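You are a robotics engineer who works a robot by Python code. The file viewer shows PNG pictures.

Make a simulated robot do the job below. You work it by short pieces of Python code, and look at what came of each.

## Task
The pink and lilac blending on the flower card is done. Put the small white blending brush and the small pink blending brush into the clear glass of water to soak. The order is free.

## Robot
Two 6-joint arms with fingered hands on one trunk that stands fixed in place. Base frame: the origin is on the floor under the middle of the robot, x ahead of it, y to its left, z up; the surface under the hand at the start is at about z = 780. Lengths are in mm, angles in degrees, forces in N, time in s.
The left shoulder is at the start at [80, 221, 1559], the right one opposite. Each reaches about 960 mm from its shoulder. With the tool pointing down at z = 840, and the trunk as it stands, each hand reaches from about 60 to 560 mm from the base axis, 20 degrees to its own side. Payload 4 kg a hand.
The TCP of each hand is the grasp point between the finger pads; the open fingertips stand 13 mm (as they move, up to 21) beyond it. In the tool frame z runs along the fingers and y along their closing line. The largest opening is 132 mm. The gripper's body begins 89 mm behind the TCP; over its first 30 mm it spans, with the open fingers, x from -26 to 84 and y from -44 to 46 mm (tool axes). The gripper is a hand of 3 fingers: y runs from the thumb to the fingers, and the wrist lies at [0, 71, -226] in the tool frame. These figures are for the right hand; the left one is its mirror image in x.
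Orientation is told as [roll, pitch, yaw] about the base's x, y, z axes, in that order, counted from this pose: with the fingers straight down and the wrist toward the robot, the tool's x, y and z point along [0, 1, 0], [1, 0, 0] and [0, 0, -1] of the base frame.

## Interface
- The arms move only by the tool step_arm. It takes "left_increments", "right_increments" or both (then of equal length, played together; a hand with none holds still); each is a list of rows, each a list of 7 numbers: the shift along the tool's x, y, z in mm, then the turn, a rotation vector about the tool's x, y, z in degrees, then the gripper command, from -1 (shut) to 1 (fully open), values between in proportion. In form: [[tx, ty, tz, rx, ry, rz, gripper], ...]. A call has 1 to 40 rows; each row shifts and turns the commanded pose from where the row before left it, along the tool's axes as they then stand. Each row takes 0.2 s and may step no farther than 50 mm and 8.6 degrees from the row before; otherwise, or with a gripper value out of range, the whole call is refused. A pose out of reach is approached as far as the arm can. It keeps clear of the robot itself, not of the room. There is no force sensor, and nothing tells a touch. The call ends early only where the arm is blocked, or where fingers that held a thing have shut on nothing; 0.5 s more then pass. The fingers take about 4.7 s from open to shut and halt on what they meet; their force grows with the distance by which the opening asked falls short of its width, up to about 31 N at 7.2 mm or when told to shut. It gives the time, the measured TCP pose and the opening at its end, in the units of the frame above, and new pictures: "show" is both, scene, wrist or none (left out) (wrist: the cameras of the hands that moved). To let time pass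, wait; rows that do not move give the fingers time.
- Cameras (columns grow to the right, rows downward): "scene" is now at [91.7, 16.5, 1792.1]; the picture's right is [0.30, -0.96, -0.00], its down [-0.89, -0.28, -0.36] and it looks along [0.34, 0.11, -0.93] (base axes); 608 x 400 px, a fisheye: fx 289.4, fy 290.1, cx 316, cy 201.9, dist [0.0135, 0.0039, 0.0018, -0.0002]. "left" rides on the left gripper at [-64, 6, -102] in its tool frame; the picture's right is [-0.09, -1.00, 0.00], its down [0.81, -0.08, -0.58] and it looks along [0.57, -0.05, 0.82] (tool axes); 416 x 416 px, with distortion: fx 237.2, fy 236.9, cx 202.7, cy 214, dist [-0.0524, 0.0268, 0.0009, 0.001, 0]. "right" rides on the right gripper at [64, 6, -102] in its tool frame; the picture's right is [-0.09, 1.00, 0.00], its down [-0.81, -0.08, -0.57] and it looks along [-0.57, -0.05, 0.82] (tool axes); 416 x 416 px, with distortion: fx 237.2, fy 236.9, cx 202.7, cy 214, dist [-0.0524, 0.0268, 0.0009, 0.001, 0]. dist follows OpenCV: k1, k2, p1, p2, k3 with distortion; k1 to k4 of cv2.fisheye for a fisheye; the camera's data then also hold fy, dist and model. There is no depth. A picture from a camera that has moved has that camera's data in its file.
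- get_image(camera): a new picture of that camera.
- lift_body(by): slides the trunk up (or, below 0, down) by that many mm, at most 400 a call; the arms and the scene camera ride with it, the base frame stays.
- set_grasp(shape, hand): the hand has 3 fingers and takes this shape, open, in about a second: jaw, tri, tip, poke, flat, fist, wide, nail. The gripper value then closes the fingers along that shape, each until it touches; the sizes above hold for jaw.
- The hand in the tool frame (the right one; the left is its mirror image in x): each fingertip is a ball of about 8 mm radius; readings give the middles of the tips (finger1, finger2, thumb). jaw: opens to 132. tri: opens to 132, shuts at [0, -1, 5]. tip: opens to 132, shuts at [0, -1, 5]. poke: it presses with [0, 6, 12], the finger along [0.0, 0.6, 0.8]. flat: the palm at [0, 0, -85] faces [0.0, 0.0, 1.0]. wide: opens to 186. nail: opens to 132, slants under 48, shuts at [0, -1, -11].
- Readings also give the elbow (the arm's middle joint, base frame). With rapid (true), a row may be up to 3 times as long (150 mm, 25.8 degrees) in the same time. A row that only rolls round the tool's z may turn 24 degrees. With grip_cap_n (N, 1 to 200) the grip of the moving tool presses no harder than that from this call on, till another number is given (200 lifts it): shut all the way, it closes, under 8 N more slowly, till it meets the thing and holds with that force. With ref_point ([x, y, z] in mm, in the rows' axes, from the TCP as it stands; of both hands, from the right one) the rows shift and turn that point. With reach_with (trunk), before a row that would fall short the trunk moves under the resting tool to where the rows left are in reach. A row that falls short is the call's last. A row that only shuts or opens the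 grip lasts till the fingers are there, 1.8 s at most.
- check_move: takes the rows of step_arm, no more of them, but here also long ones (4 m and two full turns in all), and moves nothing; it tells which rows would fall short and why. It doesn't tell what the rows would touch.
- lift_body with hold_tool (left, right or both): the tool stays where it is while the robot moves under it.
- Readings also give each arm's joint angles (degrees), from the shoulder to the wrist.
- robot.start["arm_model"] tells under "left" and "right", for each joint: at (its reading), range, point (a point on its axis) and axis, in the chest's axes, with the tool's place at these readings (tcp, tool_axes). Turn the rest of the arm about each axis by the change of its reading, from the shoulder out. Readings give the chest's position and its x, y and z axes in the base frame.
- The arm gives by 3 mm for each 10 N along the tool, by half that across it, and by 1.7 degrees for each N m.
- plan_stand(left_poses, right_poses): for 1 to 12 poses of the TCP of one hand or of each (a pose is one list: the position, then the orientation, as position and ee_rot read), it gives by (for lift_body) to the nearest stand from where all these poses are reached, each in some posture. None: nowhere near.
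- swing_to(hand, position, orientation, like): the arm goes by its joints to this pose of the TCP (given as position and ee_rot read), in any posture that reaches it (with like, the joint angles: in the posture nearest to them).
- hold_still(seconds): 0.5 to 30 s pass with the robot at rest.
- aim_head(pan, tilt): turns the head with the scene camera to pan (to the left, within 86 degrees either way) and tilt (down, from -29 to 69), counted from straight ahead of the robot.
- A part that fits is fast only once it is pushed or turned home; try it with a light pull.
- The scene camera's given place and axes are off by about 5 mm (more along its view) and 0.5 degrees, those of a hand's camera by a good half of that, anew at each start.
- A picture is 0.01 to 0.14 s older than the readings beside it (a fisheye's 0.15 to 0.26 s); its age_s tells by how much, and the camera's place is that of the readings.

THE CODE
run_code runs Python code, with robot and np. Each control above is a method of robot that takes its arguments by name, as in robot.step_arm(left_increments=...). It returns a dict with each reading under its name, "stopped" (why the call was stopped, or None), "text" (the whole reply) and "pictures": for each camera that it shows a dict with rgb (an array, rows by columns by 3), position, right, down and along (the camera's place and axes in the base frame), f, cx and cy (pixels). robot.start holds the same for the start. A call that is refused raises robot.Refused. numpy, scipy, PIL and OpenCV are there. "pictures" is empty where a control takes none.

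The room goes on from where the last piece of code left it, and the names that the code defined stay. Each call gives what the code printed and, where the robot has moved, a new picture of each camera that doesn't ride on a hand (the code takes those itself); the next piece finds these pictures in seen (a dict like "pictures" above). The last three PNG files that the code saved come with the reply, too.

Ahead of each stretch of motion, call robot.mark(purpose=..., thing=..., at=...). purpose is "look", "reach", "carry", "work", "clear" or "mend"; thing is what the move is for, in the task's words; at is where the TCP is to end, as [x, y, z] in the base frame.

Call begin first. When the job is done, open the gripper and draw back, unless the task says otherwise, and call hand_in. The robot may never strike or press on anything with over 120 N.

Request:
begin()

```text
The code runs in /workdir/runs/start0.
clock: 0.0
left_position: [670.0, 136.5, 1055.5]
left_ee_rot: [0.1, 0.3, 0.0]
left_grip_width: 131.9
left_shape: jaw
left_fingertips: [[-11.8, 74.4, 4.4], [12.1, 73.8, 5.5], [0.2, -75.5, 3.8]]
left_joint angles: [-7.3, 67.1, 0.0, 0.7, 4.9, -107.5, 7.1]
left_elbow: [437.7, 176.2, 1447.7]
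right_position: [600.2, -220.5, 942.7]
right_ee_rot: [0.0, 0.1, -0.1]
right_grip_width: 131.8
right_shape: jaw
right_fingertips: [[12.2, 73.8, 5.1], [-12.1, 73.8, 5.0], [0.0, -74.5, 4.3]]
right_joint angles: [0.0, 38.6, 0.0, 37.6, 0.0, -116.0, 0.0]
right_elbow: [343.5, -222.6, 1288.4]
trunk travel left (down, up): [-811.0, 29.0]
chest position: [6.7, 0.1, 1557.5]
chest axes: [[1.0, 0.0, -0.0039], [0.0, 1.0, 0.0002], [0.0039, -0.0002, 1.0]]
head pan, tilt: [17.2, 68.8]
at 0 s; pictures: scene
```

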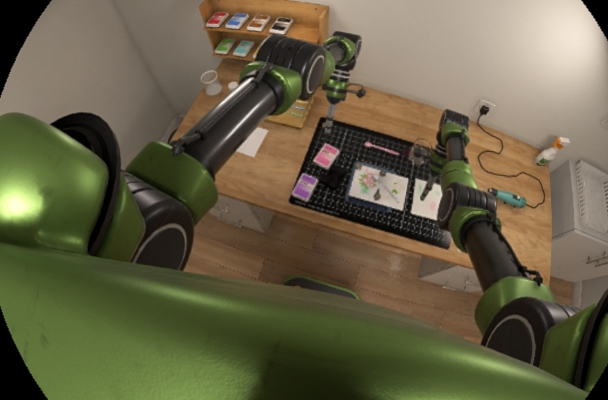

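```python
from PIL import Image
import cv2
print(robot.start.keys())
print(robot.start['arm_model'])
P={}
for c in ['scene','left','right']:
    r=robot.get_image(camera=c)
    p=r['pictures'][c]; P[c]=p
    print(c,{k:v for k,v in p.items() if k!='rgb'})
im=Image.fromarray(P['scene']['rgb'])
im.crop((270,90,490,260)).resize((1320,1020),Image.LANCZOS).save('s.png')
Image.fromarray(P['left']['rgb']).resize((1040,1040),Image.LANCZOS).save('l.png')
Image.fromarray(P['right']['rgb']).resize((1040,1040),Image.LANCZOS).save('r.png')
```

```text
dict_keys(['stopped', 'text', 'clock', 'left_position', 'left_ee_rot', 'left_grip_width', 'left_shape', 'left_fingertips', 'left_joint angles', 'left_elbow', 'right_position', 'right_ee_rot', 'right_grip_width', 'right_shape', 'right_fingertips', 'right_joint angles', 'right_elbow', 'trunk travel left (down, up)', 'chest position', 'chest axes', 'head pan, tilt', 'pictures', 'arm_model'])
{'left': {'at': [-7.34, 67.06, 0.0, 0.66, 4.92, -107.48, 7.12], 'range': [[-107.0, 107.0], [-66.0, 124.0], [0.0, 0.0], [2.0, 147.0], [-164.0, 164.0], [-115.0, 115.0], [-172.0, 172.0]], 'point': [[73.5, 221.2, 104.0], [73.9, 221.2, 0.4], [176.8, 208.0, -43.1], [431.5, 175.2, -109.4], [518.0, 164.1, -185.7], [731.7, 136.5, -273.0], [686.9, 136.6, -326.7]], 'axis': [[-0.0039, 0.0002, 1.0], [-0.1278, -0.9918, -0.0003], [0.0, 0.0, 0.0], [-0.1278, -0.9918, -0.0003], [-0.9193, 0.1183, 0.3754], [-0.0954, -0.9923, 0.0792], [0.6405, -0.0002, 0.768]], 'slides': [False, False, False, False, False, False, False], 'tcp': [661.7, 136.6, -498.8], 'tool_axes': [[0.0002, 1.0, 0.0001], [1.0, -0.0002, 0.003], [0.003, 0.0001, -1.0]]}, 'right': {'at': [0.01, 38.62, 0.0, 37.59, -0.01, -116.05, -0.01], 'range': [[-107.0, 107.0], [-66.0, 124.0], [0.0, 0.0], [2.0, 147.0], [-164.0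, 164.0], [-115.0, 115.0], [-172.0, 172.0]], 'point': [[73.5, -220.4, 104.1], [73.9, -220.4, 0.5], [144.4, -220.5, -87.1], [338.6, -220.5, -267.8], [436.1, -220.6, -330.3], [662.2, -220.6, -384.9], [617.5, -220.6, -438.8]], 'axis': [[0.0039, -0.0002, -1.0], [-0.0001, -1.0, 0.0002], [0.0, 0.0, 0.0], [-0.0001, -1.0, 0.0002], [0.9721, -0.0002, -0.2346], [-0.0001, -1.0, 0.0004], [-0.6377, -0.0003, -0.7703]], 'slides': [False, False, False, False, False, False, False], 'tcp': [593.0, -220.7, -611.0], 'tool_axes': [[0.0, 1.0, -0.0003], [1.0, 0.0, 0.0067], [0.0067, -0.0003, -1.0]]}}
scene {'position': array([  91.7,   16.5, 1792.1]), 'right': array([ 0.2959, -0.9552, -0.0014]), 'down': array([-0.8917, -0.2757, -0.3589]), 'along': array([ 0.3425,  0.1075, -0.9334]), 'f': 289.4, 'cx': 316.0, 'cy': 201.9, 'fy': 290.1, 'dist': array([ 0.0135,  0.0039,  0.0018, -0.0002]), 'model': 'fisheye', 'age_s': 0.189}
left {'position': array([ 676. ,   72.5, 1156.2]), 'right': array([-0.9958, -0.0914,  0.0051]), 'down': array([-0.0717,  0.8137,  0.5769]), 'along': array([-0.0568,  0.5741, -0.8168]), 'f': 237.2, 'cx': 202.7, 'cy': 214.0, 'fy': 236.9, 'dist': array([-0.0524,  0.0268,  0.0009,  0.001 ,  0.    ]), 'model': 'radial', 'age_s': 0.047}
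right {'position': array([ 606.7, -157.1, 1044.8]), 'right': array([ 9.957e-01, -9.250e-02, -8.000e-04]), 'down': array([-0.0752, -0.8151,  0.5744]), 'along': array([-0.0538, -0.5718, -0.8186]), 'f': 237.2, 'cx': 202.7, 'cy': 214.0, 'fy': 236.9, 'dist': array([-0.0524,  0.0268,  0.0009,  0.001 ,  0.    ]), 'model': 'radial', 'age_s': 0.045}
at 0 s; pictures: s.png, l.png, r.png
```

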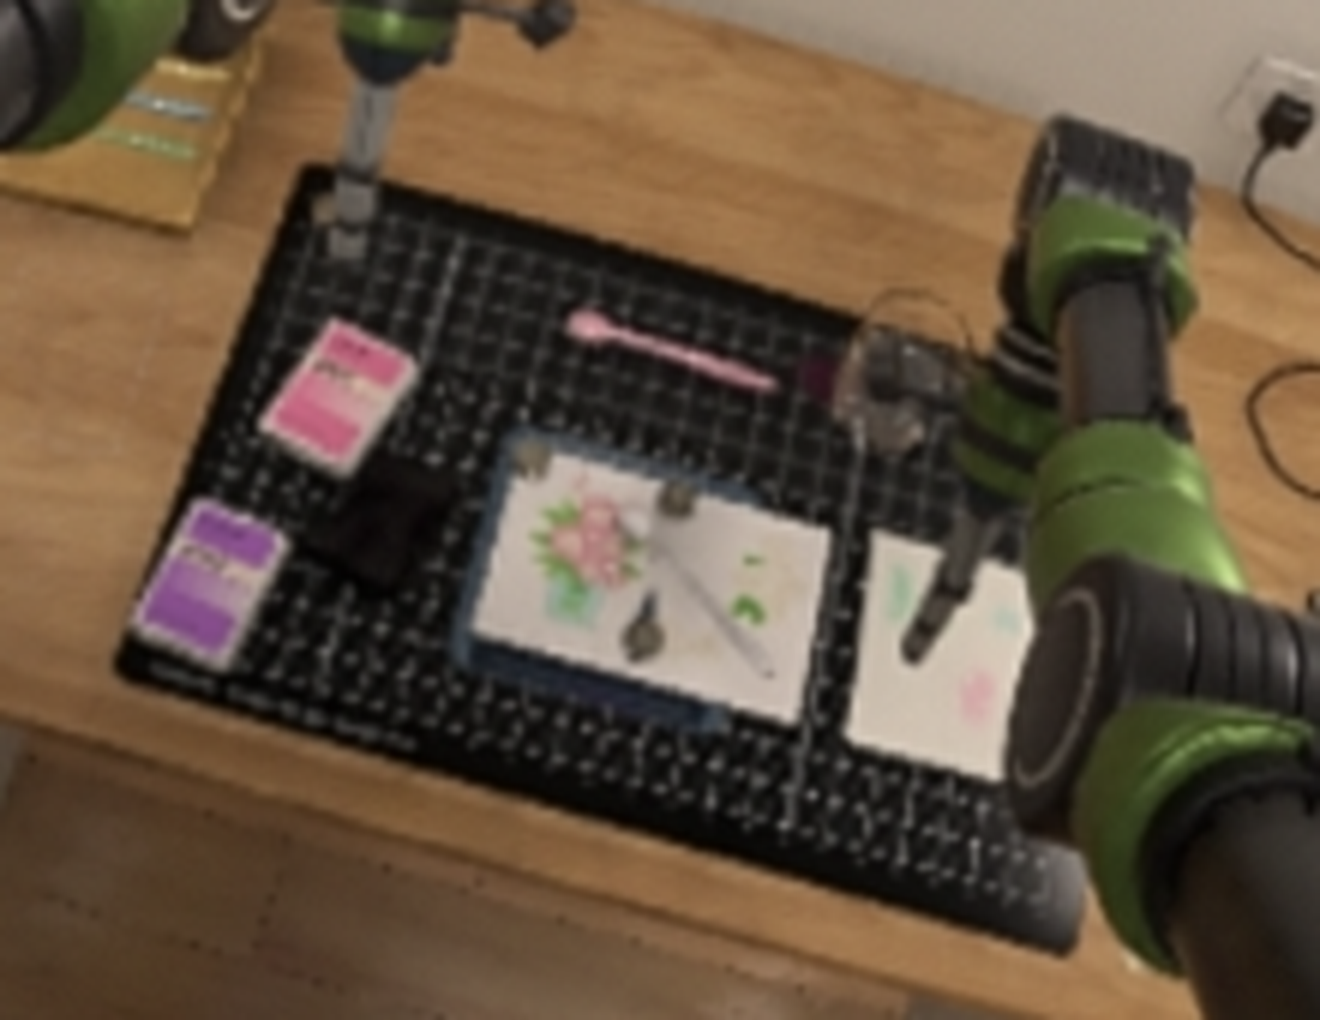

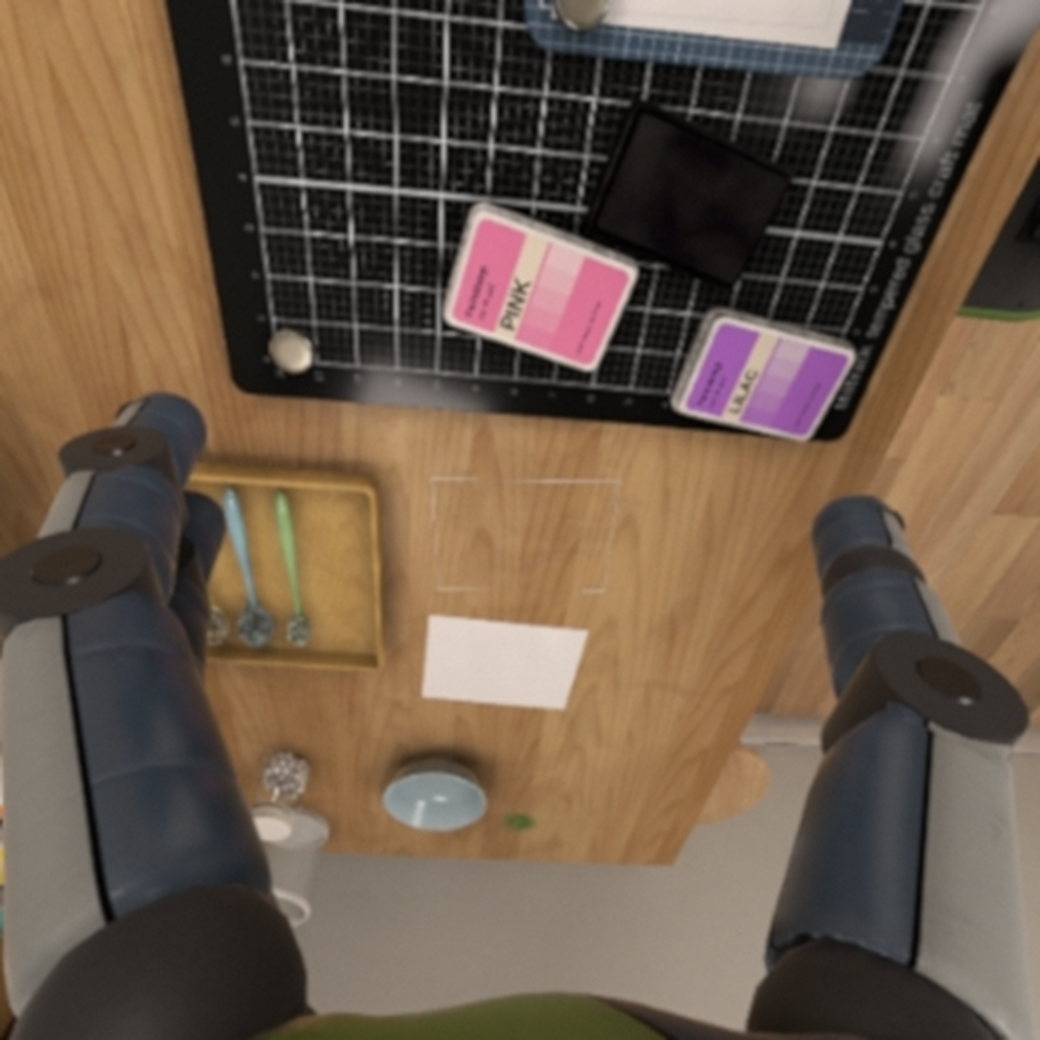

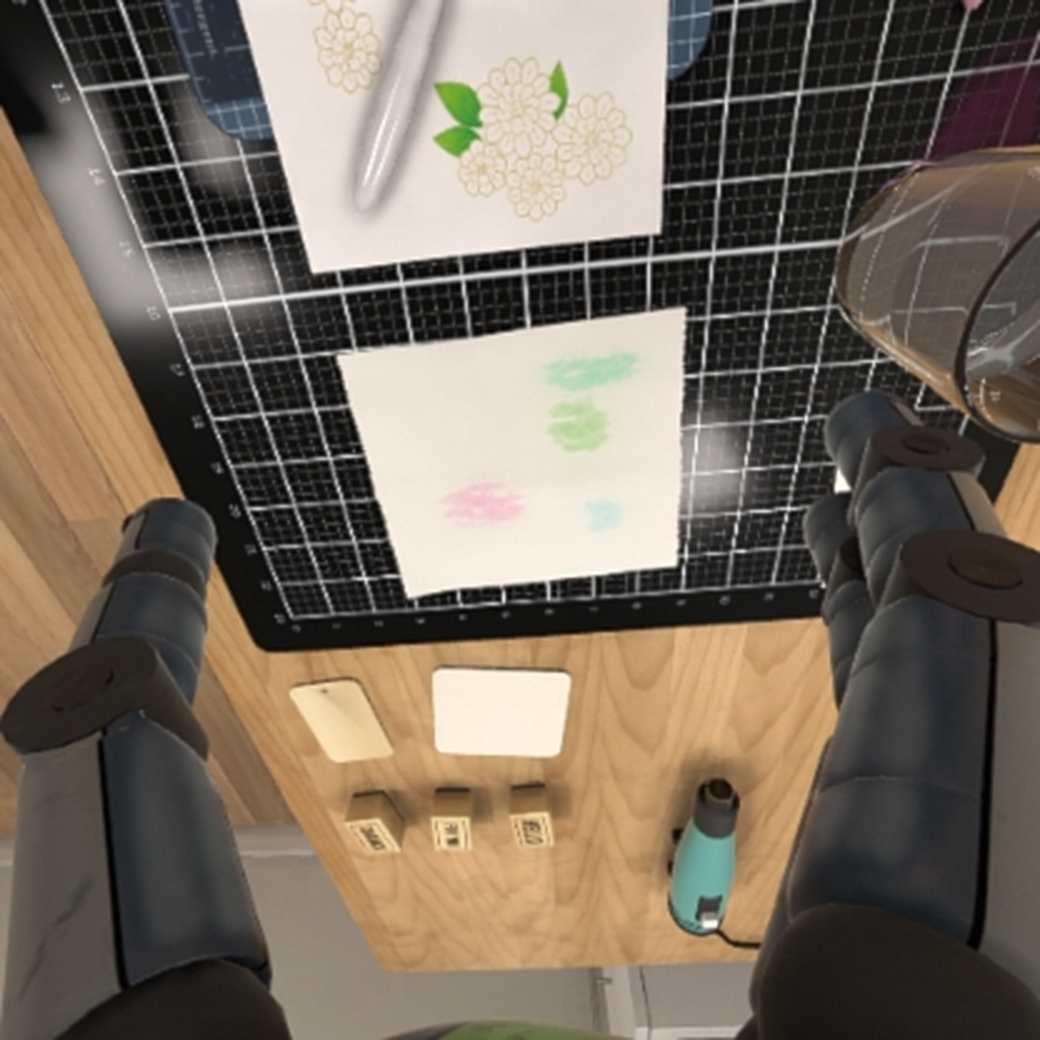

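```python
from scipy.spatial.transform import Rotation as Rot
def KD(p):
    return np.array([[p['f'],0,p['cx']],[0,p['fy'],p['cy']],[0,0,1.]]),np.array(p['dist'],float)
def ray(p,u,v):
    K,D=KD(p); pt=np.array([[[u,v]]],float)
    n=cv2.fisheye.undistortPoints(pt,K,D)[0,0] if p['model']=='fisheye' else cv2.undistortPoints(pt,K,D)[0,0]
    d=n[0]*p['right']+n[1]*p['down']+p['along']; return d/np.linalg.norm(d)
def onz(p,u,v,z):
    d=ray(p,u,v); return p['position']+d*(z-p['position'][2])/d[2]
def proj(p,X):
    X=np.atleast_2d(np.array(X,float))-p['position']
    C=np.stack([X@p['right'],X@p['down'],X@p['along']],1)
    K,D=KD(p)
    if p['model']=='fisheye': return cv2.fisheye.projectPoints(C[None],np.zeros(3),np.zeros(3),K,D)[0].reshape(-1,2)
    return cv2.projectPoints(C,np.zeros(3),np.zeros(3),K,D)[0].reshape(-1,2)
def tri(obs):
    A=np.zeros((3,3));b=np.zeros(3);L=[]
    for p,u,v in obs:
        d=ray(p,u,v);M=np.eye(3)-np.outer(d,d);A+=M;b+=M@p['position'];L.append((M,p['position']))
    X=np.linalg.solve(A,b);return X,[round(float(np.linalg.norm(M@(X-o))),1) for M,o in L]
def avg(c,n=6):
    ps=[robot.get_image(camera=c)['pictures'][c] for _ in range(n)]
    p=dict(ps[-1]);p['rgb']=np.mean([q['rgb'].astype(float) for q in ps],0).round().astype(np.uint8);return p
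def crop(p,box,s,name,gamma=1.0):
    a=(255*(p['rgb']/255.)**gamma).astype(np.uint8)
    im=Image.fromarray(a).crop(box);im=im.resize((int(im.width*s),int(im.height*s)),Image.BICUBIC);im.save(name);return im
def uv(x,y,box,s): return ((x+.5)/s-.5+box[0],(y+.5)/s-.5+box[1])
np.set_printoptions(precision=1,suppress=True)
S0=avg('scene');R0=avg('right',4);L0=P['left']
crop(S0,(345,125,450,220),11,'s.png',0.8)
crop(R0,(290,0,416,200),5,'r.png',0.8)
crop(S0,(180,0,600,300),3,'s2.png',0.8)
b=(270,90)
for n,(x,y) in dict(pinkhead=(588,325),pinkend=(776,383),whiteend=(772,675),whitehead=(628,522),cardc1=(829,528),cardc2=(800,722),pap1=(872,531),pap2=(847,737)).items():
    print(n,onz(S0,*uv(x,y,b,6),785))
for n,s,r in [('cardc1',(829,528),(661,233)),('cardc2',(800,722),(312,272)),('pap1',(872,531),(686,308)),('pap2',(847,737),(337,355)),('whiteend',(772,675),(364,210)),('pinkend',(776,383),(970,8))]:
    print(n,tri([(S0,*uv(*s,b,6)),(R0,*uv(*r,(0,0),2.5))]))
```

```text
pinkhead [770.3   4.5 785. ]
pinkend [ 767.5 -131.9  785. ]
whiteend [ 553.5 -168.3  785. ]
whitehead [630.  -54.2 785. ]
cardc1 [ 668.6 -186.8  785. ]
cardc2 [ 527.7 -192.4  785. ]
pap1 [ 676.  -216.5  785. ]
pap2 [ 526.9 -224.7  785. ]
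cardc1 (array([ 662.3, -190.2,  795.3]), [5.4, 5.4])
cardc2 (array([ 524.4, -194.1,  792.6]), [3.2, 3.2])
pap1 (array([ 672.9, -219.9,  793.1]), [5.3, 5.3])
pap2 (array([ 525.2, -227.6,  790.8]), [4.2, 4.2])
whiteend (array([ 550.3, -172.5,  790.8]), [5.3, 5.3])
pinkend (array([ 779.7, -135.9,  761.8]), [2.9, 2.9])
at 0 s; pictures: s.png, r.png, s2.png
```

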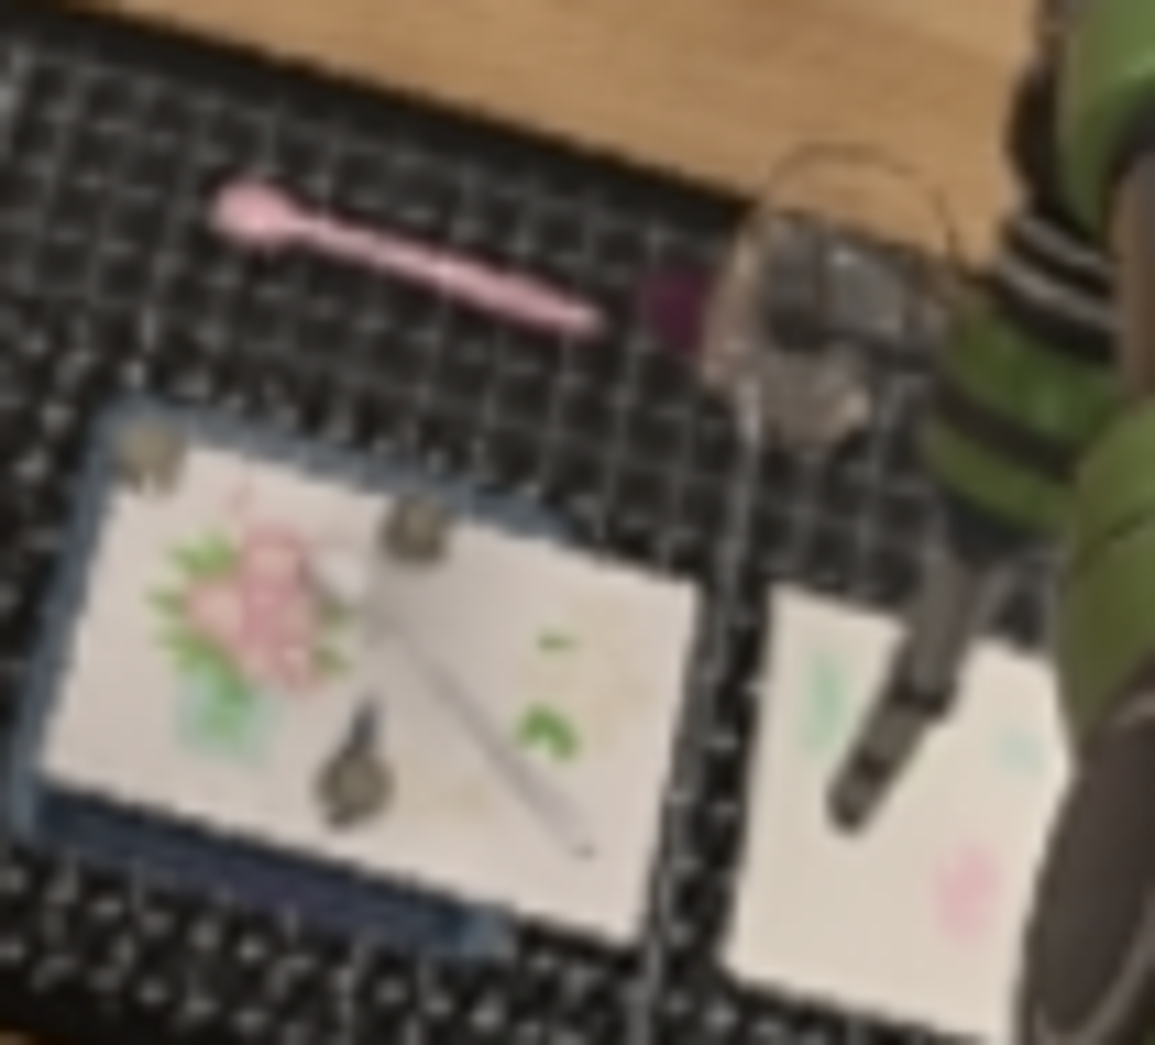

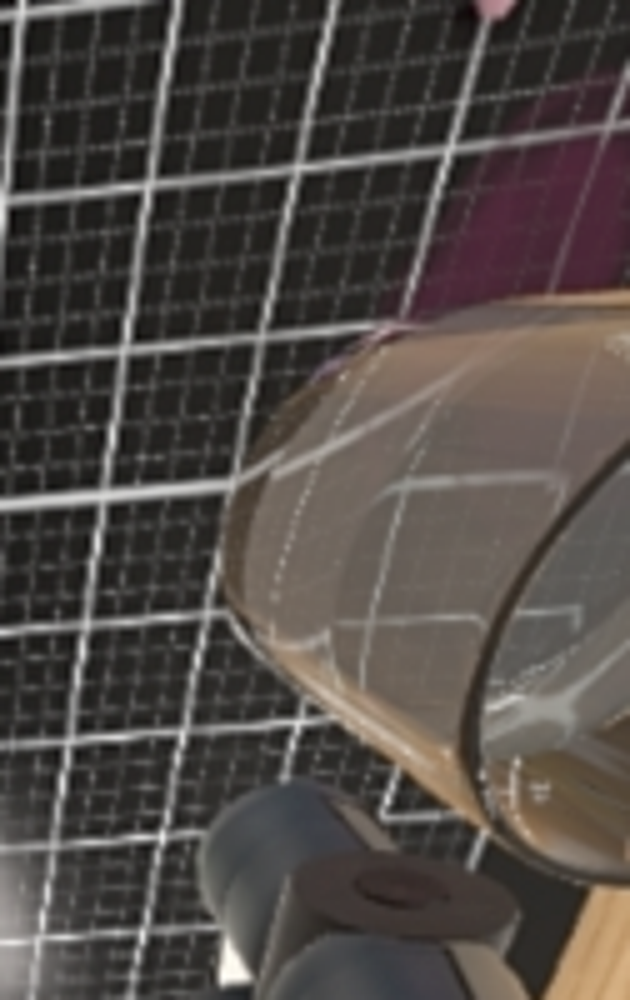

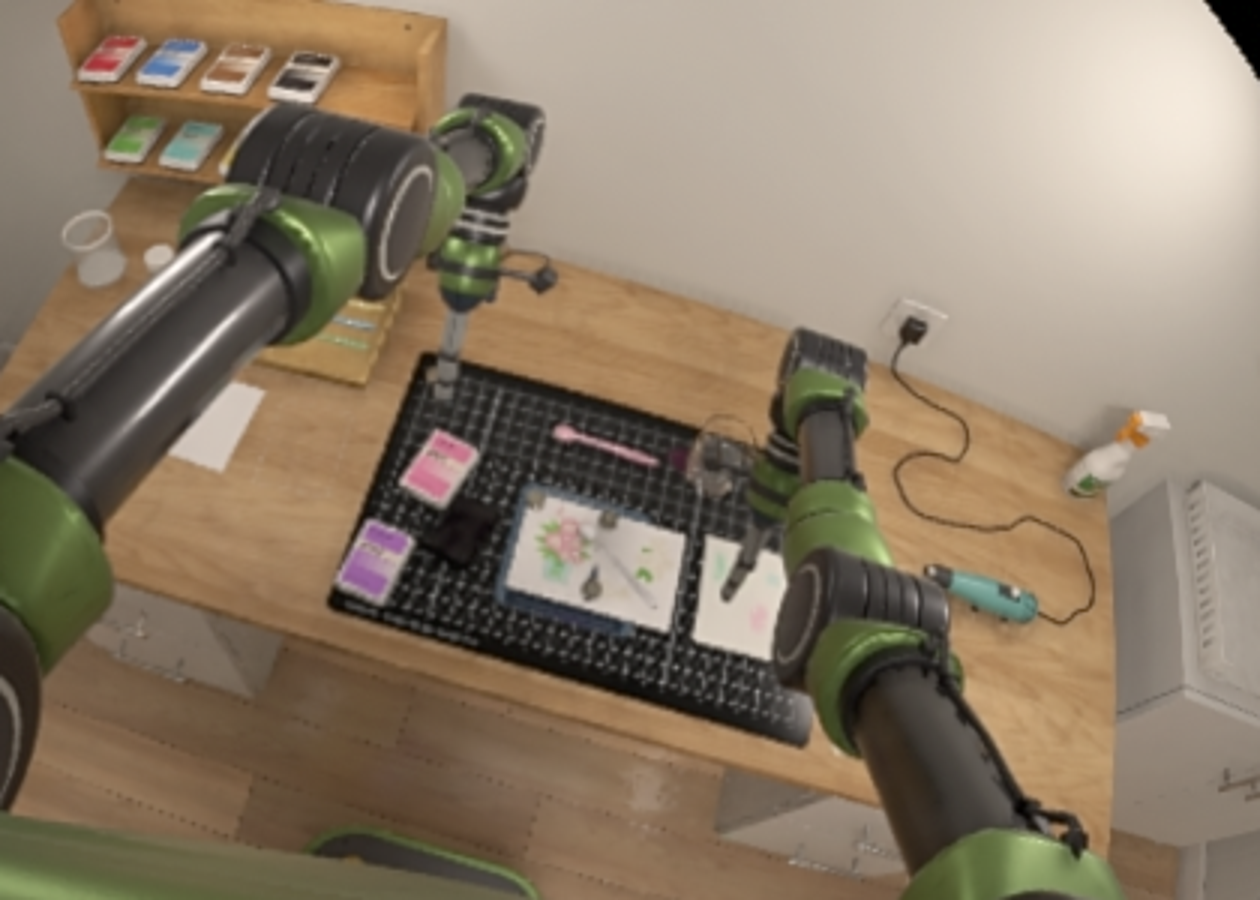

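```python
from scipy.optimize import least_squares
AM=robot.start['arm_model']
B0=np.array([[0,1,0],[1,0,0],[0,0,-1.]]).T
def R_of(rpy): return Rot.from_euler('xyz',rpy,degrees=True).as_matrix()@B0
def rpy_of(R): return Rot.from_matrix(R@B0.T).as_euler('xyz',degrees=True)
def fk(h,q,chest,pts=False):
    m=AM[h];R=np.eye(3);t=np.zeros(3);P_=[]
    for i in range(7):
        a=np.array(m['axis'][i]);p=np.array(m['point'][i]);P_.append(R@p+t)
        if np.linalg.norm(a)<.5: continue
        Ri=Rot.from_rotvec(a/np.linalg.norm(a)*np.radians(q[i]-m['at'][i])).as_matrix()
        t=t+R@(p-Ri@p);R=R@Ri
    cp,cR=chest
    X=cp+cR@(R@np.array(m['tcp'])+t);Rt=cR@R@np.array(m['tool_axes']).T
    if pts: return X,Rt,[cp+cR@p for p in P_]
    return X,Rt
def chest_of(r): return np.array(r['chest position'],float),np.array(r['chest axes'],float).T
C0=chest_of(robot.start)
print(fk('right',robot.start['right_joint angles'],C0))
idx=[0,1,3,4,5,6]
def ik(h,X,R,chest,q0):
    rg=np.array(AM[h]['range'])[idx]
    def f(v):
        q=np.zeros(7);q[idx]=v;x,r=fk(h,q,chest)
        return np.r_[x-X,200*Rot.from_matrix(r@R.T).as_rotvec()]
    s=least_squares(f,np.clip(np.array(q0,float)[idx],rg[:,0]+.1,rg[:,1]-.1),bounds=(rg[:,0],rg[:,1]),max_nfev=60)
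    q=np.zeros(7);q[idx]=s.x;return q,np.linalg.norm(s.fun)
def iks(h,X,R,chest):
    out=[]
    for j5,j6,j7 in [(0,-60,0),(0,-60,140),(0,-60,-140),(130,60,0),(-130,60,0),(0,40,100),(0,40,-100)]:
        q,e=ik(h,np.array(X,float),R,chest,[0,45,0,50,j5,j6,j7])
        if e<1 and not any(np.abs(q-o).max()<2 for o in out): out.append(q)
    return out
# glass rim
bs=(345,125);br=(290,0)
rimS=[uv(x,y,bs,11) for x,y in [(765,190),(790,160),(840,146),(890,160),(930,195),(955,245)]]
rimR=[uv(x,y,br,5) for x,y in [(625,445),(560,512),(505,600),(475,690),(472,770),(495,830),(550,872),(615,886)]]
for z in [870,880,890,900,910]:
    pr=np.array([onz(R0,u,v,z) for u,v in rimR]);ps=np.array([onz(S0,u,v,z) for u,v in rimS])
    o=[]
    for pp in (pr,ps):
        s=least_squares(lambda c:np.hypot(pp[:,0]-c[0],pp[:,1]-c[1])-c[2],[770,-200,40]);o.append(s.x)
    print(z,o)
baseR=[uv(x,y,br,5) for x,y in [(370,335),(310,380),(255,440),(228,510),(222,580),(240,630)]]
pp=np.array([onz(R0,u,v,785) for u,v in baseR]);print(pp,least_squares(lambda c:np.hypot(pp[:,0]-c[0],pp[:,1]-c[1])-c[2],[770,-200,40]).x)
print('grid',[onz(R0,*uv(x,y,br,5),785) for x,y in [(152,186),(301,168),(450,148),(126,350),(266,337),(104,497),(85,625),(70,740)]])
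print('pinkend',onz(R0,*uv(493,20,br,5),790))
for dz in [-250,-350]:
    ch=(C0[0]+[0,0,dz],C0[1])
    for h in ['right','left']:
        for n,X,rpy in [('pink0',[768,-90,790],[0,0,-1]),('pink180',[768,-90,790],[0,0,179]),('white0',[570,-145,795],[0,0,-34]),('white180',[570,-145,795],[0,0,146])]:
            print(dz,h,n,iks(h,X,R_of(rpy),ch))
```

```text
(array([ 597.4, -220.4,  943.9]), array([[-0.,  1.,  0.],
       [ 1., -0., -0.],
       [-0.,  0., -1.]]))
870 [array([ 778.4, -216. ,   42.2]), array([ 778.1, -207. ,   37.2])]
880 [array([ 768.6, -212.6,   39.7]), array([ 770.6, -204.6,   36.8])]
890 [array([ 758.7, -209.3,   37.3]), array([ 763.2, -202.2,   36.4])]
900 [array([ 748.9, -205.9,   34.9]), array([ 755.8, -199.8,   36. ])]
910 [array([ 739.1, -202.5,   32.5]), array([ 748.3, -197.4,   35.6])]
[[ 757.  -182.3  785. ]
 [ 747.6 -188.9  785. ]
 [ 739.4 -198.7  785. ]
 [ 736.9 -211.3  785. ]
 [ 738.6 -225.2  785. ]
 [ 744.7 -236.   785. ]] [ 770.7 -213.7   34.2]
grid [array([ 711.5, -155.5,  785. ]), array([ 737.2, -155.3,  785. ]), array([ 762.3, -155.1,  785. ]), array([ 711.3, -180.9,  785. ]), array([ 737.4, -180.9,  785. ]), array([ 711.1, -206.8,  785. ]), array([ 711. , -232.2,  785. ]), array([ 711.4, -257.7,  785. ])]
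pinkend [ 760.1 -139.2  790. ]
-250 right pink0 []
-250 right pink180 [array([ -12. ,   44.6,    0. ,   43. ,  -11.1,  -48.9, -162.6])]
-250 right white0 []
-250 right white180 [array([ -14.9,   11.2,    0. ,   97.5,  -29.4,  -81.1, -133.7]), array([-14.9,  11.1,   0. ,  97.5, 150.6,  81.1,  46.3])]
-250 left pink0 []
-250 left pink180 []
-250 left white0 []
-250 left white180 []
-350 right pink0 []
-350 right pink180 [array([ -12. ,   44.5,    0. ,   59.9,   -9.2,  -65.5, -166.1])]
-350 right white0 []
-350 right white180 [array([ -14.9,   16.4,    0. ,  108. ,  -29.1,  -94.8, -141.4]), array([-14.9,  16.4,   0. , 108. , 150.9,  94.8,  38.6])]
-350 left pink0 []
-350 left pink180 [array([ -26.7,   62.6,    0. ,   24.8,  -20.7,  -52.2, -146.8]), array([-26.7,  62.6,   0. ,  24.9, 159.4,  52.2,  33.2])]
-350 left white0 []
-350 left white180 []
at 0 s; pictures: none, as the robot has not moved
```

```python
from scipy.spatial.transform import Slerp
last=robot.start
def pose(h,r=None):
    r=r or last
    return np.array(r[h+'_position'],float),R_of(r[h+'_ee_rot'])
def ease(n,a=0.25):
    t=(np.arange(n)+.5)/n;v=np.minimum(1,np.minimum(t,1-t)/a);return np.cumsum(v)/v.sum()
def line(p0,p1,n,a=.25):
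    rv=Rot.from_matrix(p1[1]@p0[1].T).as_rotvec()
    return [(p0[0]+(np.array(p1[0])-p0[0])*s,Rot.from_rotvec(rv*s).as_matrix()@p0[1]) for s in ease(n,a)]
def rows(p0,path,g):
    out=[];X,R=p0
    gs=np.broadcast_to(g,(len(path),))
    for (X1,R1),gg in zip(path,gs):
        out.append([*map(float,R.T@(X1-X)),*map(float,Rot.from_matrix(R.T@R1).as_rotvec(degrees=True)),float(gg)]);X,R=X1,R1
    return out
def jpath(h,path,chest,q,step=2):
    for i,(X,R) in enumerate(path):
        q,e=ik(h,X,R,chest,q)
        if i%step==0 or i==len(path)-1 or e>1: print(i,X,q,round(e,1))
    return q
gw=lambda w:w/66.-1
A1=(np.array([668,-160,950.]),R_of([0,0,120]))
pr=line(pose('right'),A1,19,.2)
q=jpath('right',pr,C0,last['right_joint angles'])
for dz in [-80,-160,-235]:
    q,e=ik('right',*A1,(C0[0]+[0,0,dz],C0[1]),q);print(dz,q,e)
C1=(C0[0]+[0,0,-235],C0[1])
A2=(np.array([762,-82,860.]),R_of([0,0,179]))
q=jpath('right',line(A1,A2,10)+[(np.array([762,-82,783.]),A2[1])],C1,q)
def Rins(az,dip):
    a,d=np.radians([az,dip]);z=np.array([np.cos(a)*np.cos(d),np.sin(a)*np.cos(d),-np.sin(d)]);x=np.array([np.cos(a)*np.sin(d),np.sin(a)*np.sin(d),np.cos(d)])
    return np.stack([x,np.cross(z,x),z],1)
for az in [0,-30,-45,-60,-90]:
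    for z in [1000,900]:
        print('ins',az,z,ik('right',np.array([770,-213,z]),Rins(az,20),C1,q))
ql=np.array(last['left_joint angles'])+[4,9,0,1.5,0,0,0]
Xl,Rl=fk('left',ql,C0);print(Xl,rpy_of(Rl))
pl=line(pose('left'),(Xl,Rl),19,.2)
rr=rows(pose('right'),pr,np.linspace(0.92,gw(34),19));rl=rows(pose('left'),pl,1)
print(np.abs(np.array(rr)).max(0))
print(robot.check_move(left_increments=rl,right_increments=rr)['text'])
print('shelf',[onz(S0,180+440/3,20/3,z) for z in (1000,1100,1200)], 'tray',onz(S0,180+365/3,385/3,790),onz(S0,180+400/3,290/3,810), 'back edge',onz(S0,180+650/3,290/3,780))
```

```text
0 [ 600.8 -220.   942.8] [  -0.1   40.4    0.    34.    -0.6 -114.5   -0.8] 0.0
2 [ 605.5 -215.8  943.3] [  -1.5   41.9    0.    31.2   -5.4 -112.9   -8. ] 0.0
4 [ 614.  -208.1  944.2] [  -4.    43.7    0.    28.   -13.8 -109.5  -20.6] 0.0
6 [ 623.  -200.2  945.2] [  -6.3   43.9    0.    28.   -21.9 -105.6  -33.4] 0.0
8 [ 631.9 -192.2  946.1] [  -8.4   42.3    0.    31.1  -29.  -101.3  -46.3] 0.0
10 [ 640.8 -184.3  947.1] [-10.1  39.9   0.   35.8 -34.7 -96.1 -59.1] 0.0
12 [ 649.7 -176.3  948. ] [-11.3  37.2   0.   40.8 -38.7 -89.5 -71.9] 0.0
14 [ 658.6 -168.4  949. ] [-12.1  34.6   0.   45.6 -40.5 -81.7 -84.6] 0.0
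16 [ 665.7 -162.1  949.7] [-12.4  32.7   0.   48.9 -40.3 -75.  -94.9] 0.0
18 [ 668. -160.  950.] [-12.4  32.2   0.   49.9 -39.9 -72.7 -98.5] 0.0
-80 [ -12.4   30.2    0.    66.7  -38.   -84.2 -108. ] 4.81976101902562e-12
-160 [ -12.4   31.8    0.    77.4  -37.9  -93.9 -115.5] 3.5848088353376046e-13
-235 [ -12.4   35.6    0.    84.   -38.8 -102.1 -122. ] 3.2888981949827384e-13
0 [ 670.5 -157.9  947.6] [ -12.5   35.6    0.    83.5  -38.2 -100.9 -122.8] 0.0
2 [ 690.3 -141.5  928.7] [ -13.    35.9    0.    79.7  -33.5  -91.8 -129.3] 0.0
4 [ 715. -121.  905.] [ -13.3   37.     0.    73.7  -26.8  -80.5 -139. ] 0.0
6 [ 739.7 -100.5  881.3] [ -13.2   39.2    0.    65.6  -18.9  -69.4 -150.9] 0.0
8 [759.5 -84.1 862.4] [ -12.9   42.3    0.    56.9  -11.3  -60.7 -162.4] 0.0
10 [762. -82. 783.] [ -12.9   44.6    0.    39.4  -12.5  -45.5 -160.5] 0.0
ins 0 1000 (array([   7.5,   18. ,    0. ,   95.1, -123.7,   61.6, -129.3]), np.float64(4.836998286825041e-13))
ins 0 900 (array([   7.5,   15.6,    0. ,   81.6, -114.9,   53.8, -145.7]), np.float64(4.599038517626509e-13))
ins -30 1000 (array([  -4.5,   16.2,    0. ,   97.3, -164. ,   39.2,  -91.2]), np.float64(11.29216333785168))
ins -30 900 (array([  -5.9,   14.1,    0. ,   83.5, -164. ,   23.6,  -93.1]), np.float64(2.6206204407109746))
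ins -45 1000 (array([ -14.4,   20.4,    0. ,   75.4,  -86. ,  -21.6, -172. ]), np.float64(73.89486471159807))
ins -45 900 (array([ -13.7,   20.3,    0. ,   66.4,  -83.5,  -19.5, -172. ]), np.float64(38.99397583952847))
ins -60 1000 (array([ -18.6,   31.3,    0. ,   63.2,  -82.9,  -43.1, -172. ]), np.float64(59.54037886393041))
ins -60 900 (array([ -17.6,   29.2,    0. ,   56.5,  -79.2,  -38.3, -172. ]), np.float64(22.997743349006598))
ins -90 1000 (array([ -19.6,   51.4,    0. ,   37.9,  -74.2,  -68.7, -172. ]), np.float64(1.5224739027283087))
ins -90 900 (array([ -19.4,   56.4,    0. ,   12.1,  -83. ,  -61.1, -149.4]), np.float64(13.547025931163779))
[ 751.5  173.7 1163.3] [ -1.3 -10.4   4.1]
[4.8 6.  0.5 0.  0.  7.9 0.9]
left hand would fall short: row 7 (row 7: joint 3 at its end (1 is at the shoulder); short by 9.0 mm and 1.0 degrees; no clear posture reaches the last pose from here; it does with the tool turned by [2.0, -30.0, 1.0] degrees about the base axes; with reach_with the robot looks for a place from which the rows are in reach)
left fingertips at the last pose, as now bent (base frame): [[822.0, 167.0, 1173.0], [820.0, 191.0, 1173.0], [675.0, 169.0, 1146.0]]
right fingertips at the last pose, as now bent (base frame): [[619.0, -102.0, 946.0], [639.0, -90.0, 946.0], [704.0, -225.0, 948.0]]
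shelf [array([1383.2,  362.6, 1000. ]), array([1220.1,  318.9, 1100. ]), array([1057.1,  275.2, 1200. ])] tray [757.8 287.5 790. ] [926.  288.8 810. ] back edge [1083.   -73.7  780. ]
at 0 s; pictures: scene
```

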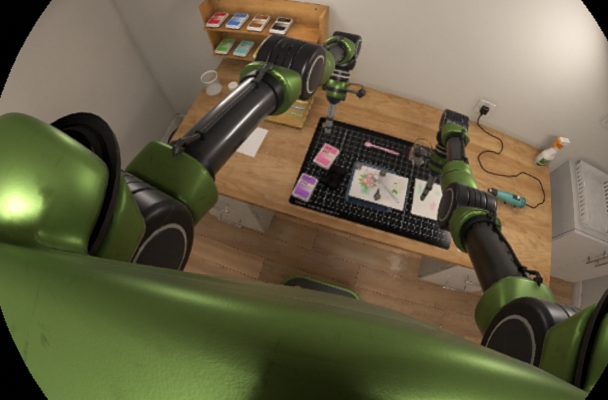

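```python
import copy
AM=copy.deepcopy(robot.start['arm_model']);AM['right']['range'][6]=[-260,260]
for dz in [-220,-250]:
    ch=(C0[0]+[0,0,dz],C0[1])
    print(dz,'pick',ik('right',np.array([762,-82,783.]),A2[1],ch,[-12.9,44.6,0,39.4,-12.5,-45.5,-160.5]))
    for az in [-60,-70,-80]:
        for dip in [0,10,20]:
            o=[]
            for z in [1000,900]:
                q,e=ik('right',np.array([770,-220,z]),Rins(az,dip),ch,[-19,40,0,50,-80,-50,-170]);o+= [q,round(e)]
            print(dz,az,dip,*o)
for X,rpy in [([715,170,1170],[0,-25,3]),([720,170,1160],[0,-30,3]),([700,170,1160],[0,-35,3])]:
    print(ik('left',np.array(X,float),R_of(rpy),C0,[-7,60,0,30,5,-107,7]))
    pl=line(pose('left'),(np.array(X,float),R_of(rpy)),19,.2)
    print(robot.check_move(left_increments=rows(pose('left'),pl,1))['text'])
```

```text
-220 pick (array([ -12.9,   46. ,    0. ,   34.3,  -13.3,  -41.8, -159.3]), np.float64(5.0302678028924096e-12))
-220 -60 0 [ -17.3   25.6    0.    68.2  -85.1  -37.5 -186.1] 0 [ -17.3   30.4    0.    43.1 -110.4  -40.3 -154. ] 0
-220 -60 10 [ -16.9   25.8    0.    74.4  -65.3  -40.5 -199.1] 0 [ -16.9   27.5    0.    54.9  -87.5  -36.2 -171. ] 0
-220 -60 20 [ -15.9   26.9    0.    78.9  -49.   -45.8 -208. ] 0 [ -15.9   26.5    0.    62.8  -64.9  -36.7 -187. ] 0
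-220 -70 0 [ -19.    33.     0.    56.   -90.8  -49.  -178.7] 0 [ -19.    47.1    0.    12.1 -114.   -55.2 -141.5] 2
-220 -70 10 [ -18.7   32.5    0.    63.5  -74.8  -50.  -187.9] 0 [ -18.7   36.9    0.    38.8  -92.6  -47.8 -161.1] 0
-220 -70 20 [ -17.7   32.9    0.    69.1  -60.3  -53.  -195.2] 0 [ -17.7   34.     0.    50.5  -74.2  -46.1 -173.9] 0
-220 -80 0 [ -19.9   43.6    0.    37.2  -95.3  -60.3 -169.4] 0 [ -19.6   48.9    0.    12.1 -105.8  -58.8 -146.2] 23
-220 -80 10 [ -19.6   41.2    0.    48.3  -81.4  -59.4 -177.5] 0 [ -19.4   51.4    0.    12.1  -97.3  -57.1 -146.7] 9
-220 -80 20 [ -18.7   40.3    0.    56.3  -68.4  -60.4 -183.7] 0 [ -18.7   45.8    0.    29.1  -81.9  -54.7 -158.8] 0
-250 pick (array([ -12.9,   43.8,    0. ,   43.5,  -11.8,  -48.7, -161.4]), np.float64(3.483854200744262e-12))
-250 -60 0 [ -17.3   25.6    0.    73.2  -78.7  -38.2 -194.2] 0 [ -17.3   27.8    0.    52.7 -102.2  -38.3 -164.6] 0
-250 -60 10 [ -16.9   26.3    0.    78.5  -60.6  -42.6 -205.4] 0 [ -16.9   26.3    0.    61.9  -79.7  -36.8 -180.7] 0
-250 -60 20 [ -15.9   27.9    0.    82.4  -46.   -48.8 -212.5] 0 [ -15.9   26.1    0.    68.5  -59.   -39.2 -194.6] 0
-250 -70 0 [ -19.    32.5    0.    61.9  -86.2  -49.2 -185.8] 0 [ -19.    38.1    0.    34.9 -104.2  -51.2 -158. ] 0
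-250 -70 10 [ -18.7   32.7    0.    68.1  -71.   -51.4 -193.9] 0 [ -18.7   34.3    0.    48.5  -86.1  -47.8 -170.8] 0
-250 -70 20 [ -17.7   33.6    0.    72.9  -57.5  -55.3 -200. ] 0 [ -17.7   32.9    0.    57.4  -69.   -47.9 -181.4] 0
-250 -80 0 [ -19.9   41.6    0.    45.9  -91.4  -59.9 -177.2] 0 [ -19.8   50.8    0.    12.1 -104.8  -60.8 -148.8] 12
-250 -80 10 [ -19.6   40.6    0.    54.3  -78.3  -60.3 -183.7] 0 [ -19.6   48.9    0.    21.5  -93.   -58.5 -155.2] 0
-250 -80 20 [ -18.7   40.5    0.    60.8  -66.   -62.3 -188.7] 0 [ -18.7   42.3    0.    40.9  -76.3  -56.3 -168.7] 0
(array([  -5.1,   64.3,    0. ,   25.3,    2.3, -115. ,    9.5]), np.float64(62.17879141309109))
left hand would fall short: row 3, 4, 5, 6, 7, 8, 9, 10, 11, 12, 13, 14, 16, 18 (row 3: joint 3 at its end (1 is at the shoulder); short by 6.0 mm and 1.0 degrees; no clear posture reaches the last pose from here; it does with the tool turned by [20.0, -20.0, 9.0] degrees about the base axes; with reach_with the robot looks for a place from which the rows are in reach)
left fingertips at the last pose, as now bent (base frame): [[781.0, 162.0, 1197.0], [779.0, 186.0, 1197.0], [645.0, 167.0, 1135.0]]
(array([  -5.4,   34.9,    0. ,   77.4,    1.4, -115. ,    9.3]), np.float64(33.11212094057318))
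left hand would fall short: row 4, 5, 6, 7, 8, 9, 10, 11, 12, 13, 14, 15, 16, 18 (row 4: joint 3 at its end (1 is at the shoulder); short by 6.0 mm and 2.0 degrees; no clear posture reaches the last pose from here; it does with the tool turned by [1.0, -15.0, 0.0] degrees about the base axes; with reach_with the robot looks for a place from which the rows are in reach)
left fingertips at the last pose, as now bent (base frame): [[783.0, 162.0, 1194.0], [782.0, 186.0, 1193.0], [653.0, 167.0, 1120.0]]
(array([  -5.9,   28.4,    0. ,   88. ,    0.6, -115. ,    9.3]), np.float64(26.695628723967896))
left hand would fall short: row 2, 3, 4, 5, 6, 7, 8, 9, 10, 11, 12, 13, 14, 15, 16, 18 (row 2: joint 3 at its end (1 is at the shoulder); short by 3.0 mm and 1.0 degrees; no clear posture reaches the last pose from here; it does with the tool turned by [9.0, -10.0, 6.0] degrees about the base axes; with reach_with the robot looks for a place from which the rows are in reach)
left fingertips at the last pose, as now bent (base frame): [[760.0, 162.0, 1199.0], [759.0, 186.0, 1199.0], [637.0, 167.0, 1114.0]]
at 0 s; pictures: scene
```

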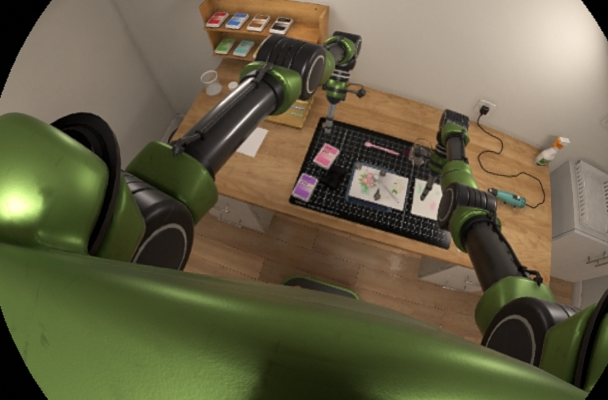

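```python
AM=copy.deepcopy(robot.start['arm_model'])
def jline(h,q0,q1,chest,p0,n,p1=None,a=.25):
    q0=np.array(q0,float);q1=np.array(q1,float)
    f0=fk(h,q0,chest);f1=fk(h,q1,chest)
    d0=p0[0]-f0[0];r0=Rot.from_matrix(p0[1]@f0[1].T).as_rotvec()
    d1,r1=(d0,r0) if p1 is None else (p1[0]-f1[0],Rot.from_matrix(p1[1]@f1[1].T).as_rotvec())
    out=[]
    for s in ease(n,a):
        X,R=fk(h,q0+(q1-q0)*s,chest)
        out.append((X+d0+(d1-d0)*s,(Rot.from_rotvec(r0+(r1-r0)*s)*Rot.from_matrix(R)).as_matrix()))
    return out
q0=np.array(last['left_joint angles'])
pl=jline('left',q0,q0+[2,8,0,3,0,0,0],C0,pose('left'),19,a=.2)
print(pl[-1][0],rpy_of(pl[-1][1]))
rl=rows(pose('left'),pl,1)
print(robot.check_move(left_increments=rl,right_increments=rr)['text'])
qa,e=ik('right',np.array([762,-82,900.]),A2[1],C1,[-12.9,44.6,0,39.4,-12.5,-45.5,-160.5]);print(qa,e)
for az in [0,15]:
    qb,e=ik('right',np.array([785,-213,1000.]),Rins(az,15),C1,[7.5,18,0,95,-123,61,-129]);print(qb,e)
    for s in np.linspace(0,1,9):
        X,R=fk('right',qa+(qb-qa)*s,C1);print(round(s,2),X,'head',X-100*R[:,0],'z',100*R[:,2])
```

```text
[ 754.3  149.4 1158.2] [ -1.3 -10.6   2.1]
every row is in reach
left fingertips at the last pose, as now bent (base frame): [[824.0, 140.0, 1168.0], [824.0, 164.0, 1168.0], [678.0, 147.0, 1141.0]]
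right fingertips at the last pose, as now bent (base frame): [[619.0, -102.0, 946.0], [639.0, -90.0, 946.0], [704.0, -225.0, 948.0]]
[ -12.9   43.6    0.    60.9   -9.7  -65.6 -165.2] 4.738206752881328e-13
[   7.4   18.6    0.    91.  -118.9   56.9 -137.5] 1.862184933454524e-13
0.0 [762. -82. 900.] head [763.7  18.  900. ] z [  -0.   -0. -100.]
0.12 [ 818.7 -149.2  924.7] head [829.5 -50.6 912.3] z [ 30.6 -15.2 -94. ]
0.25 [ 855.8 -205.3  970.2] head [ 872.  -109.8  945.4] z [ 56.  -29.6 -77.4]
0.38 [ 872.8 -240.1 1023.6] head [ 890.9 -149.7  984.8] z [ 74.6 -38.3 -54.4]
0.5 [ 873.2 -250.5 1069.5] head [ 889.9 -168.5 1014.8] z [ 86.9 -38.5 -31.1]
0.62 [ 862.1 -241.1 1094.6] head [ 874.1 -172.4 1022.9] z [ 94.2 -30.6 -13.6]
0.75 [ 843.5 -222.9 1090.6] head [ 847.2 -173.1 1003.9] z [ 98.2 -18.1  -6.3]
0.88 [ 818.7 -209.5 1056.7] head [ 809.7 -183.6  960.5] z [ 99.2  -6.1 -10.9]
1.0 [ 785. -213. 1000.] head [ 759.1 -213.   903.4] z [ 96.6  -0.  -25.9]
[  12.9   24.     0.    82.9 -107.7   73.7 -148.7] 5.720345880703603e-13
0.0 [762. -82. 900.] head [763.7  18.  900. ] z [  -0.   -0. -100.]
0.12 [ 827.9 -152.3  928.6] head [836.9 -53.4 916.7] z [ 32.8 -14.2 -93.4]
0.25 [ 871.4 -211.8  978.9] head [ 884.6 -115.9  954. ] z [ 59.7 -27.7 -75.3]
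0.38 [ 891.9 -249.1 1036.5] head [ 906.4 -158.6  996.5] z [ 78.9 -35.  -50.5]
0.5 [ 893.2 -260.2 1084.9] head [ 906.4 -179.1 1027.9] z [ 90.9 -32.8 -25.7]
0.62 [ 880.9 -249.9 1109.7] head [ 889.7 -183.4 1035.5] z [ 97.4 -21.3  -7.5]
0.75 [ 858.8 -229.5 1102.6] head [ 860.  -183.5 1013.8] z [99.9 -4.2 -0.8]
0.88 [ 827.7 -213.1 1063.3] head [ 817.5 -192.5  966. ] z [98.9 13.  -7.5]
1.0 [ 785. -213. 1000.] head [ 760.  -219.7  903.4] z [ 93.3  25.  -25.9]
at 0 s; pictures: scene
```

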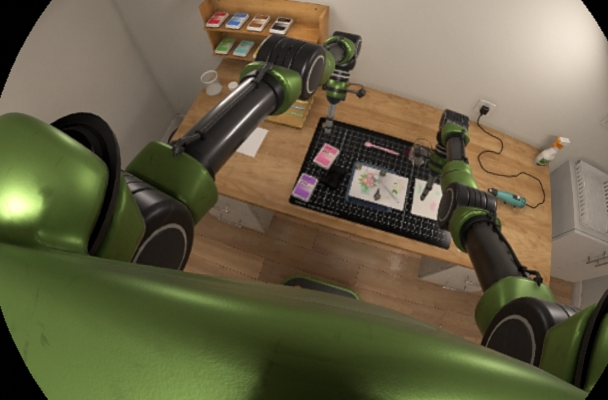

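```python
def show(r):
    global last
    last=r
    print('stopped:',r['stopped'],'clock',r['clock'])
    for k in ['right_position','right_ee_rot','right_grip_width','right_fingertips','right_joint angles','left_position','chest position']: print(k,r.get(k))
robot.mark(purpose='reach',thing='small pink blending brush',at=[762,-82,785])
show(robot.set_grasp(shape='nail',hand='right'))
pl=jline('left',q0,q0+[3,8,0,3,0,0,0],C0,pose('left'),19,a=.2)
pr=line(pose('right'),A1,19,.2)
r=robot.step_arm(left_increments=rows(pose('left'),pl,1),right_increments=rows(pose('right'),pr,np.linspace(0.92,gw(30),19)),show='none')
show(r)
R1=avg('right',3)
crop(R1,(0,0,416,416),2.5,'r.png')
```

```text
stopped: None clock 0.9
right_position [599.9, -220.4, 943.2]
right_ee_rot [0.0, 0.1, -0.1]
right_grip_width 131.8
right_fingertips [[12.2, 73.8, 5.1], [-12.1, 73.8, 5.0], [0.0, -74.5, 4.3]]
right_joint angles [0.0, 38.6, 0.0, 37.7, 0.0, -116.2, 0.0]
left_position [670.1, 136.6, 1055.8]
chest position [6.7, 0.1, 1557.5]
stopped: None clock 5.5
right_position [667.4, -160.6, 950.8]
right_ee_rot [-0.1, 0.1, 120.2]
right_grip_width 30.2
right_fingertips [[11.6, 23.0, -10.9], [-12.3, 22.4, -10.8], [0.3, -23.7, -13.6]]
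right_joint angles [-12.6, 30.9, 0.0, 52.3, -39.9, -73.3, -99.1]
left_position [755.0, 160.6, 1158.0]
chest position [5.9, -0.7, 1558.1]
at 5 s; pictures: scene, r.png
```

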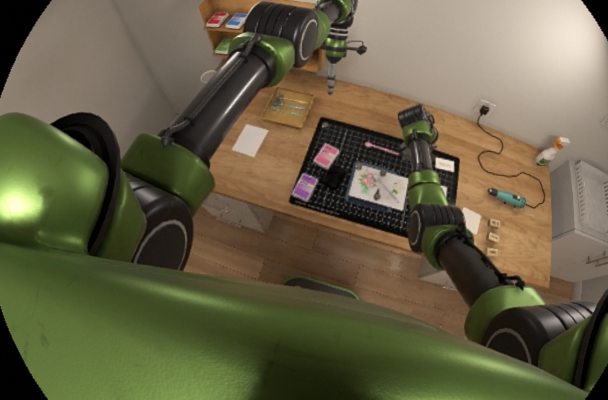

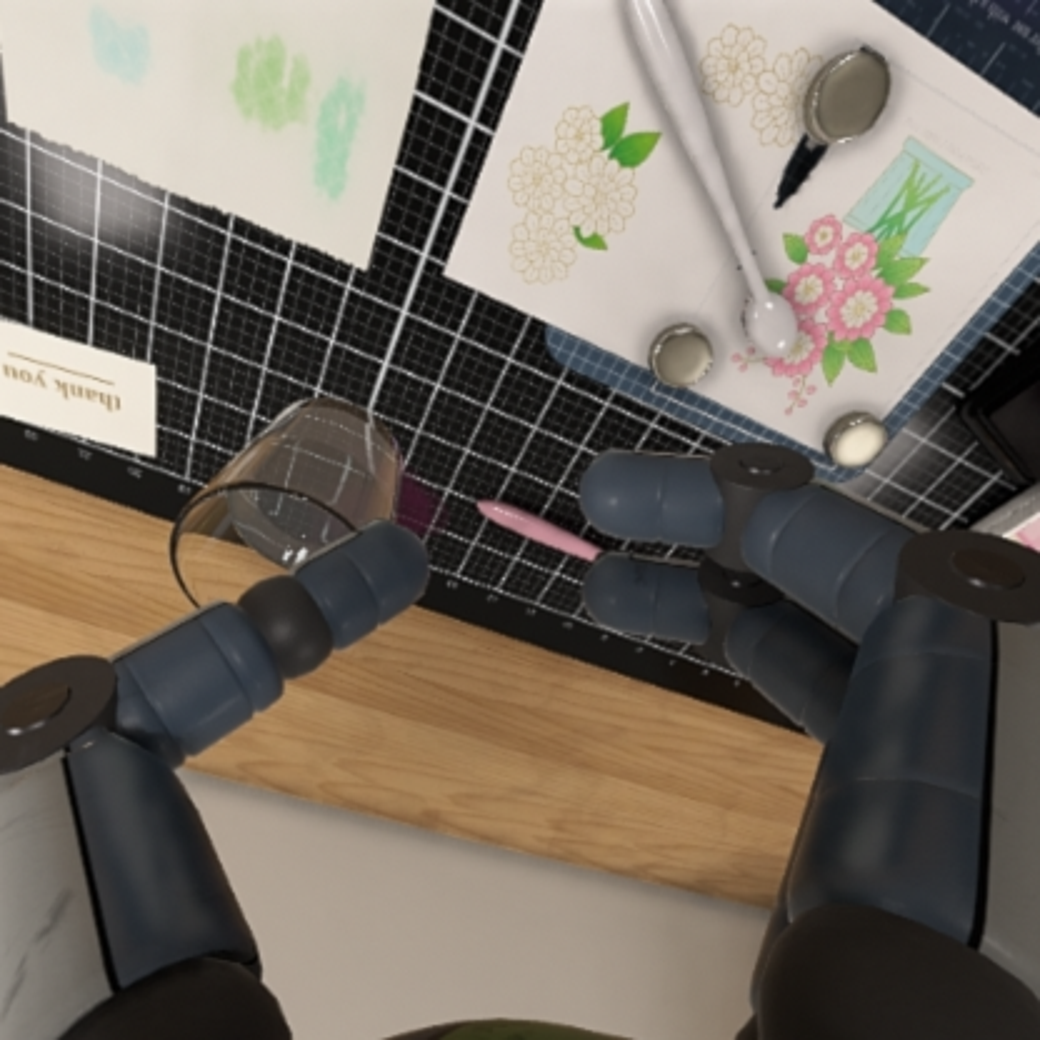

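```python
L1=avg('left',3);S1=avg('scene',5)
crop(L1,(0,0,416,416),2.5,'l.png')
crop(R1,(55,145,255,265),6,'r.png',.8)
crop(R1,(220,0,370,170),6,'r2.png',1.3)
U=lambda x,y:uv(x,y,(0,0),2.5)
for n,a,b_ in [('cardc1',(661,233),(443,273)),('pap1',(686,308),(367,270)),('pinkend',(971,9),(478,506)),('leaf1',(434,82),(661,133)),('leaf2',(433,139),(627,102)),('leaf3',(559,62),(607,249))]:
    print(n,tri([(R0,*U(*a)),(R1,*U(*b_))]))
```

```text
cardc1 (array([ 655. , -189.8,  833.6]), [1.7, 1.7])
pap1 (array([ 664. , -213.6,  836.8]), [1.7, 1.7])
pinkend (array([ 734.5, -142.3,  836.9]), [2.3, 2.3])
leaf1 (array([ 588.5, -144. ,  834.8]), [2.0, 2.0])
leaf2 (array([ 586.3, -157.7,  836.2]), [2.1, 2.1])
leaf3 (array([ 624.2, -142.8,  836. ]), [1.9, 1.9])
at 5 s; pictures: l.png, r.png, r2.png
```

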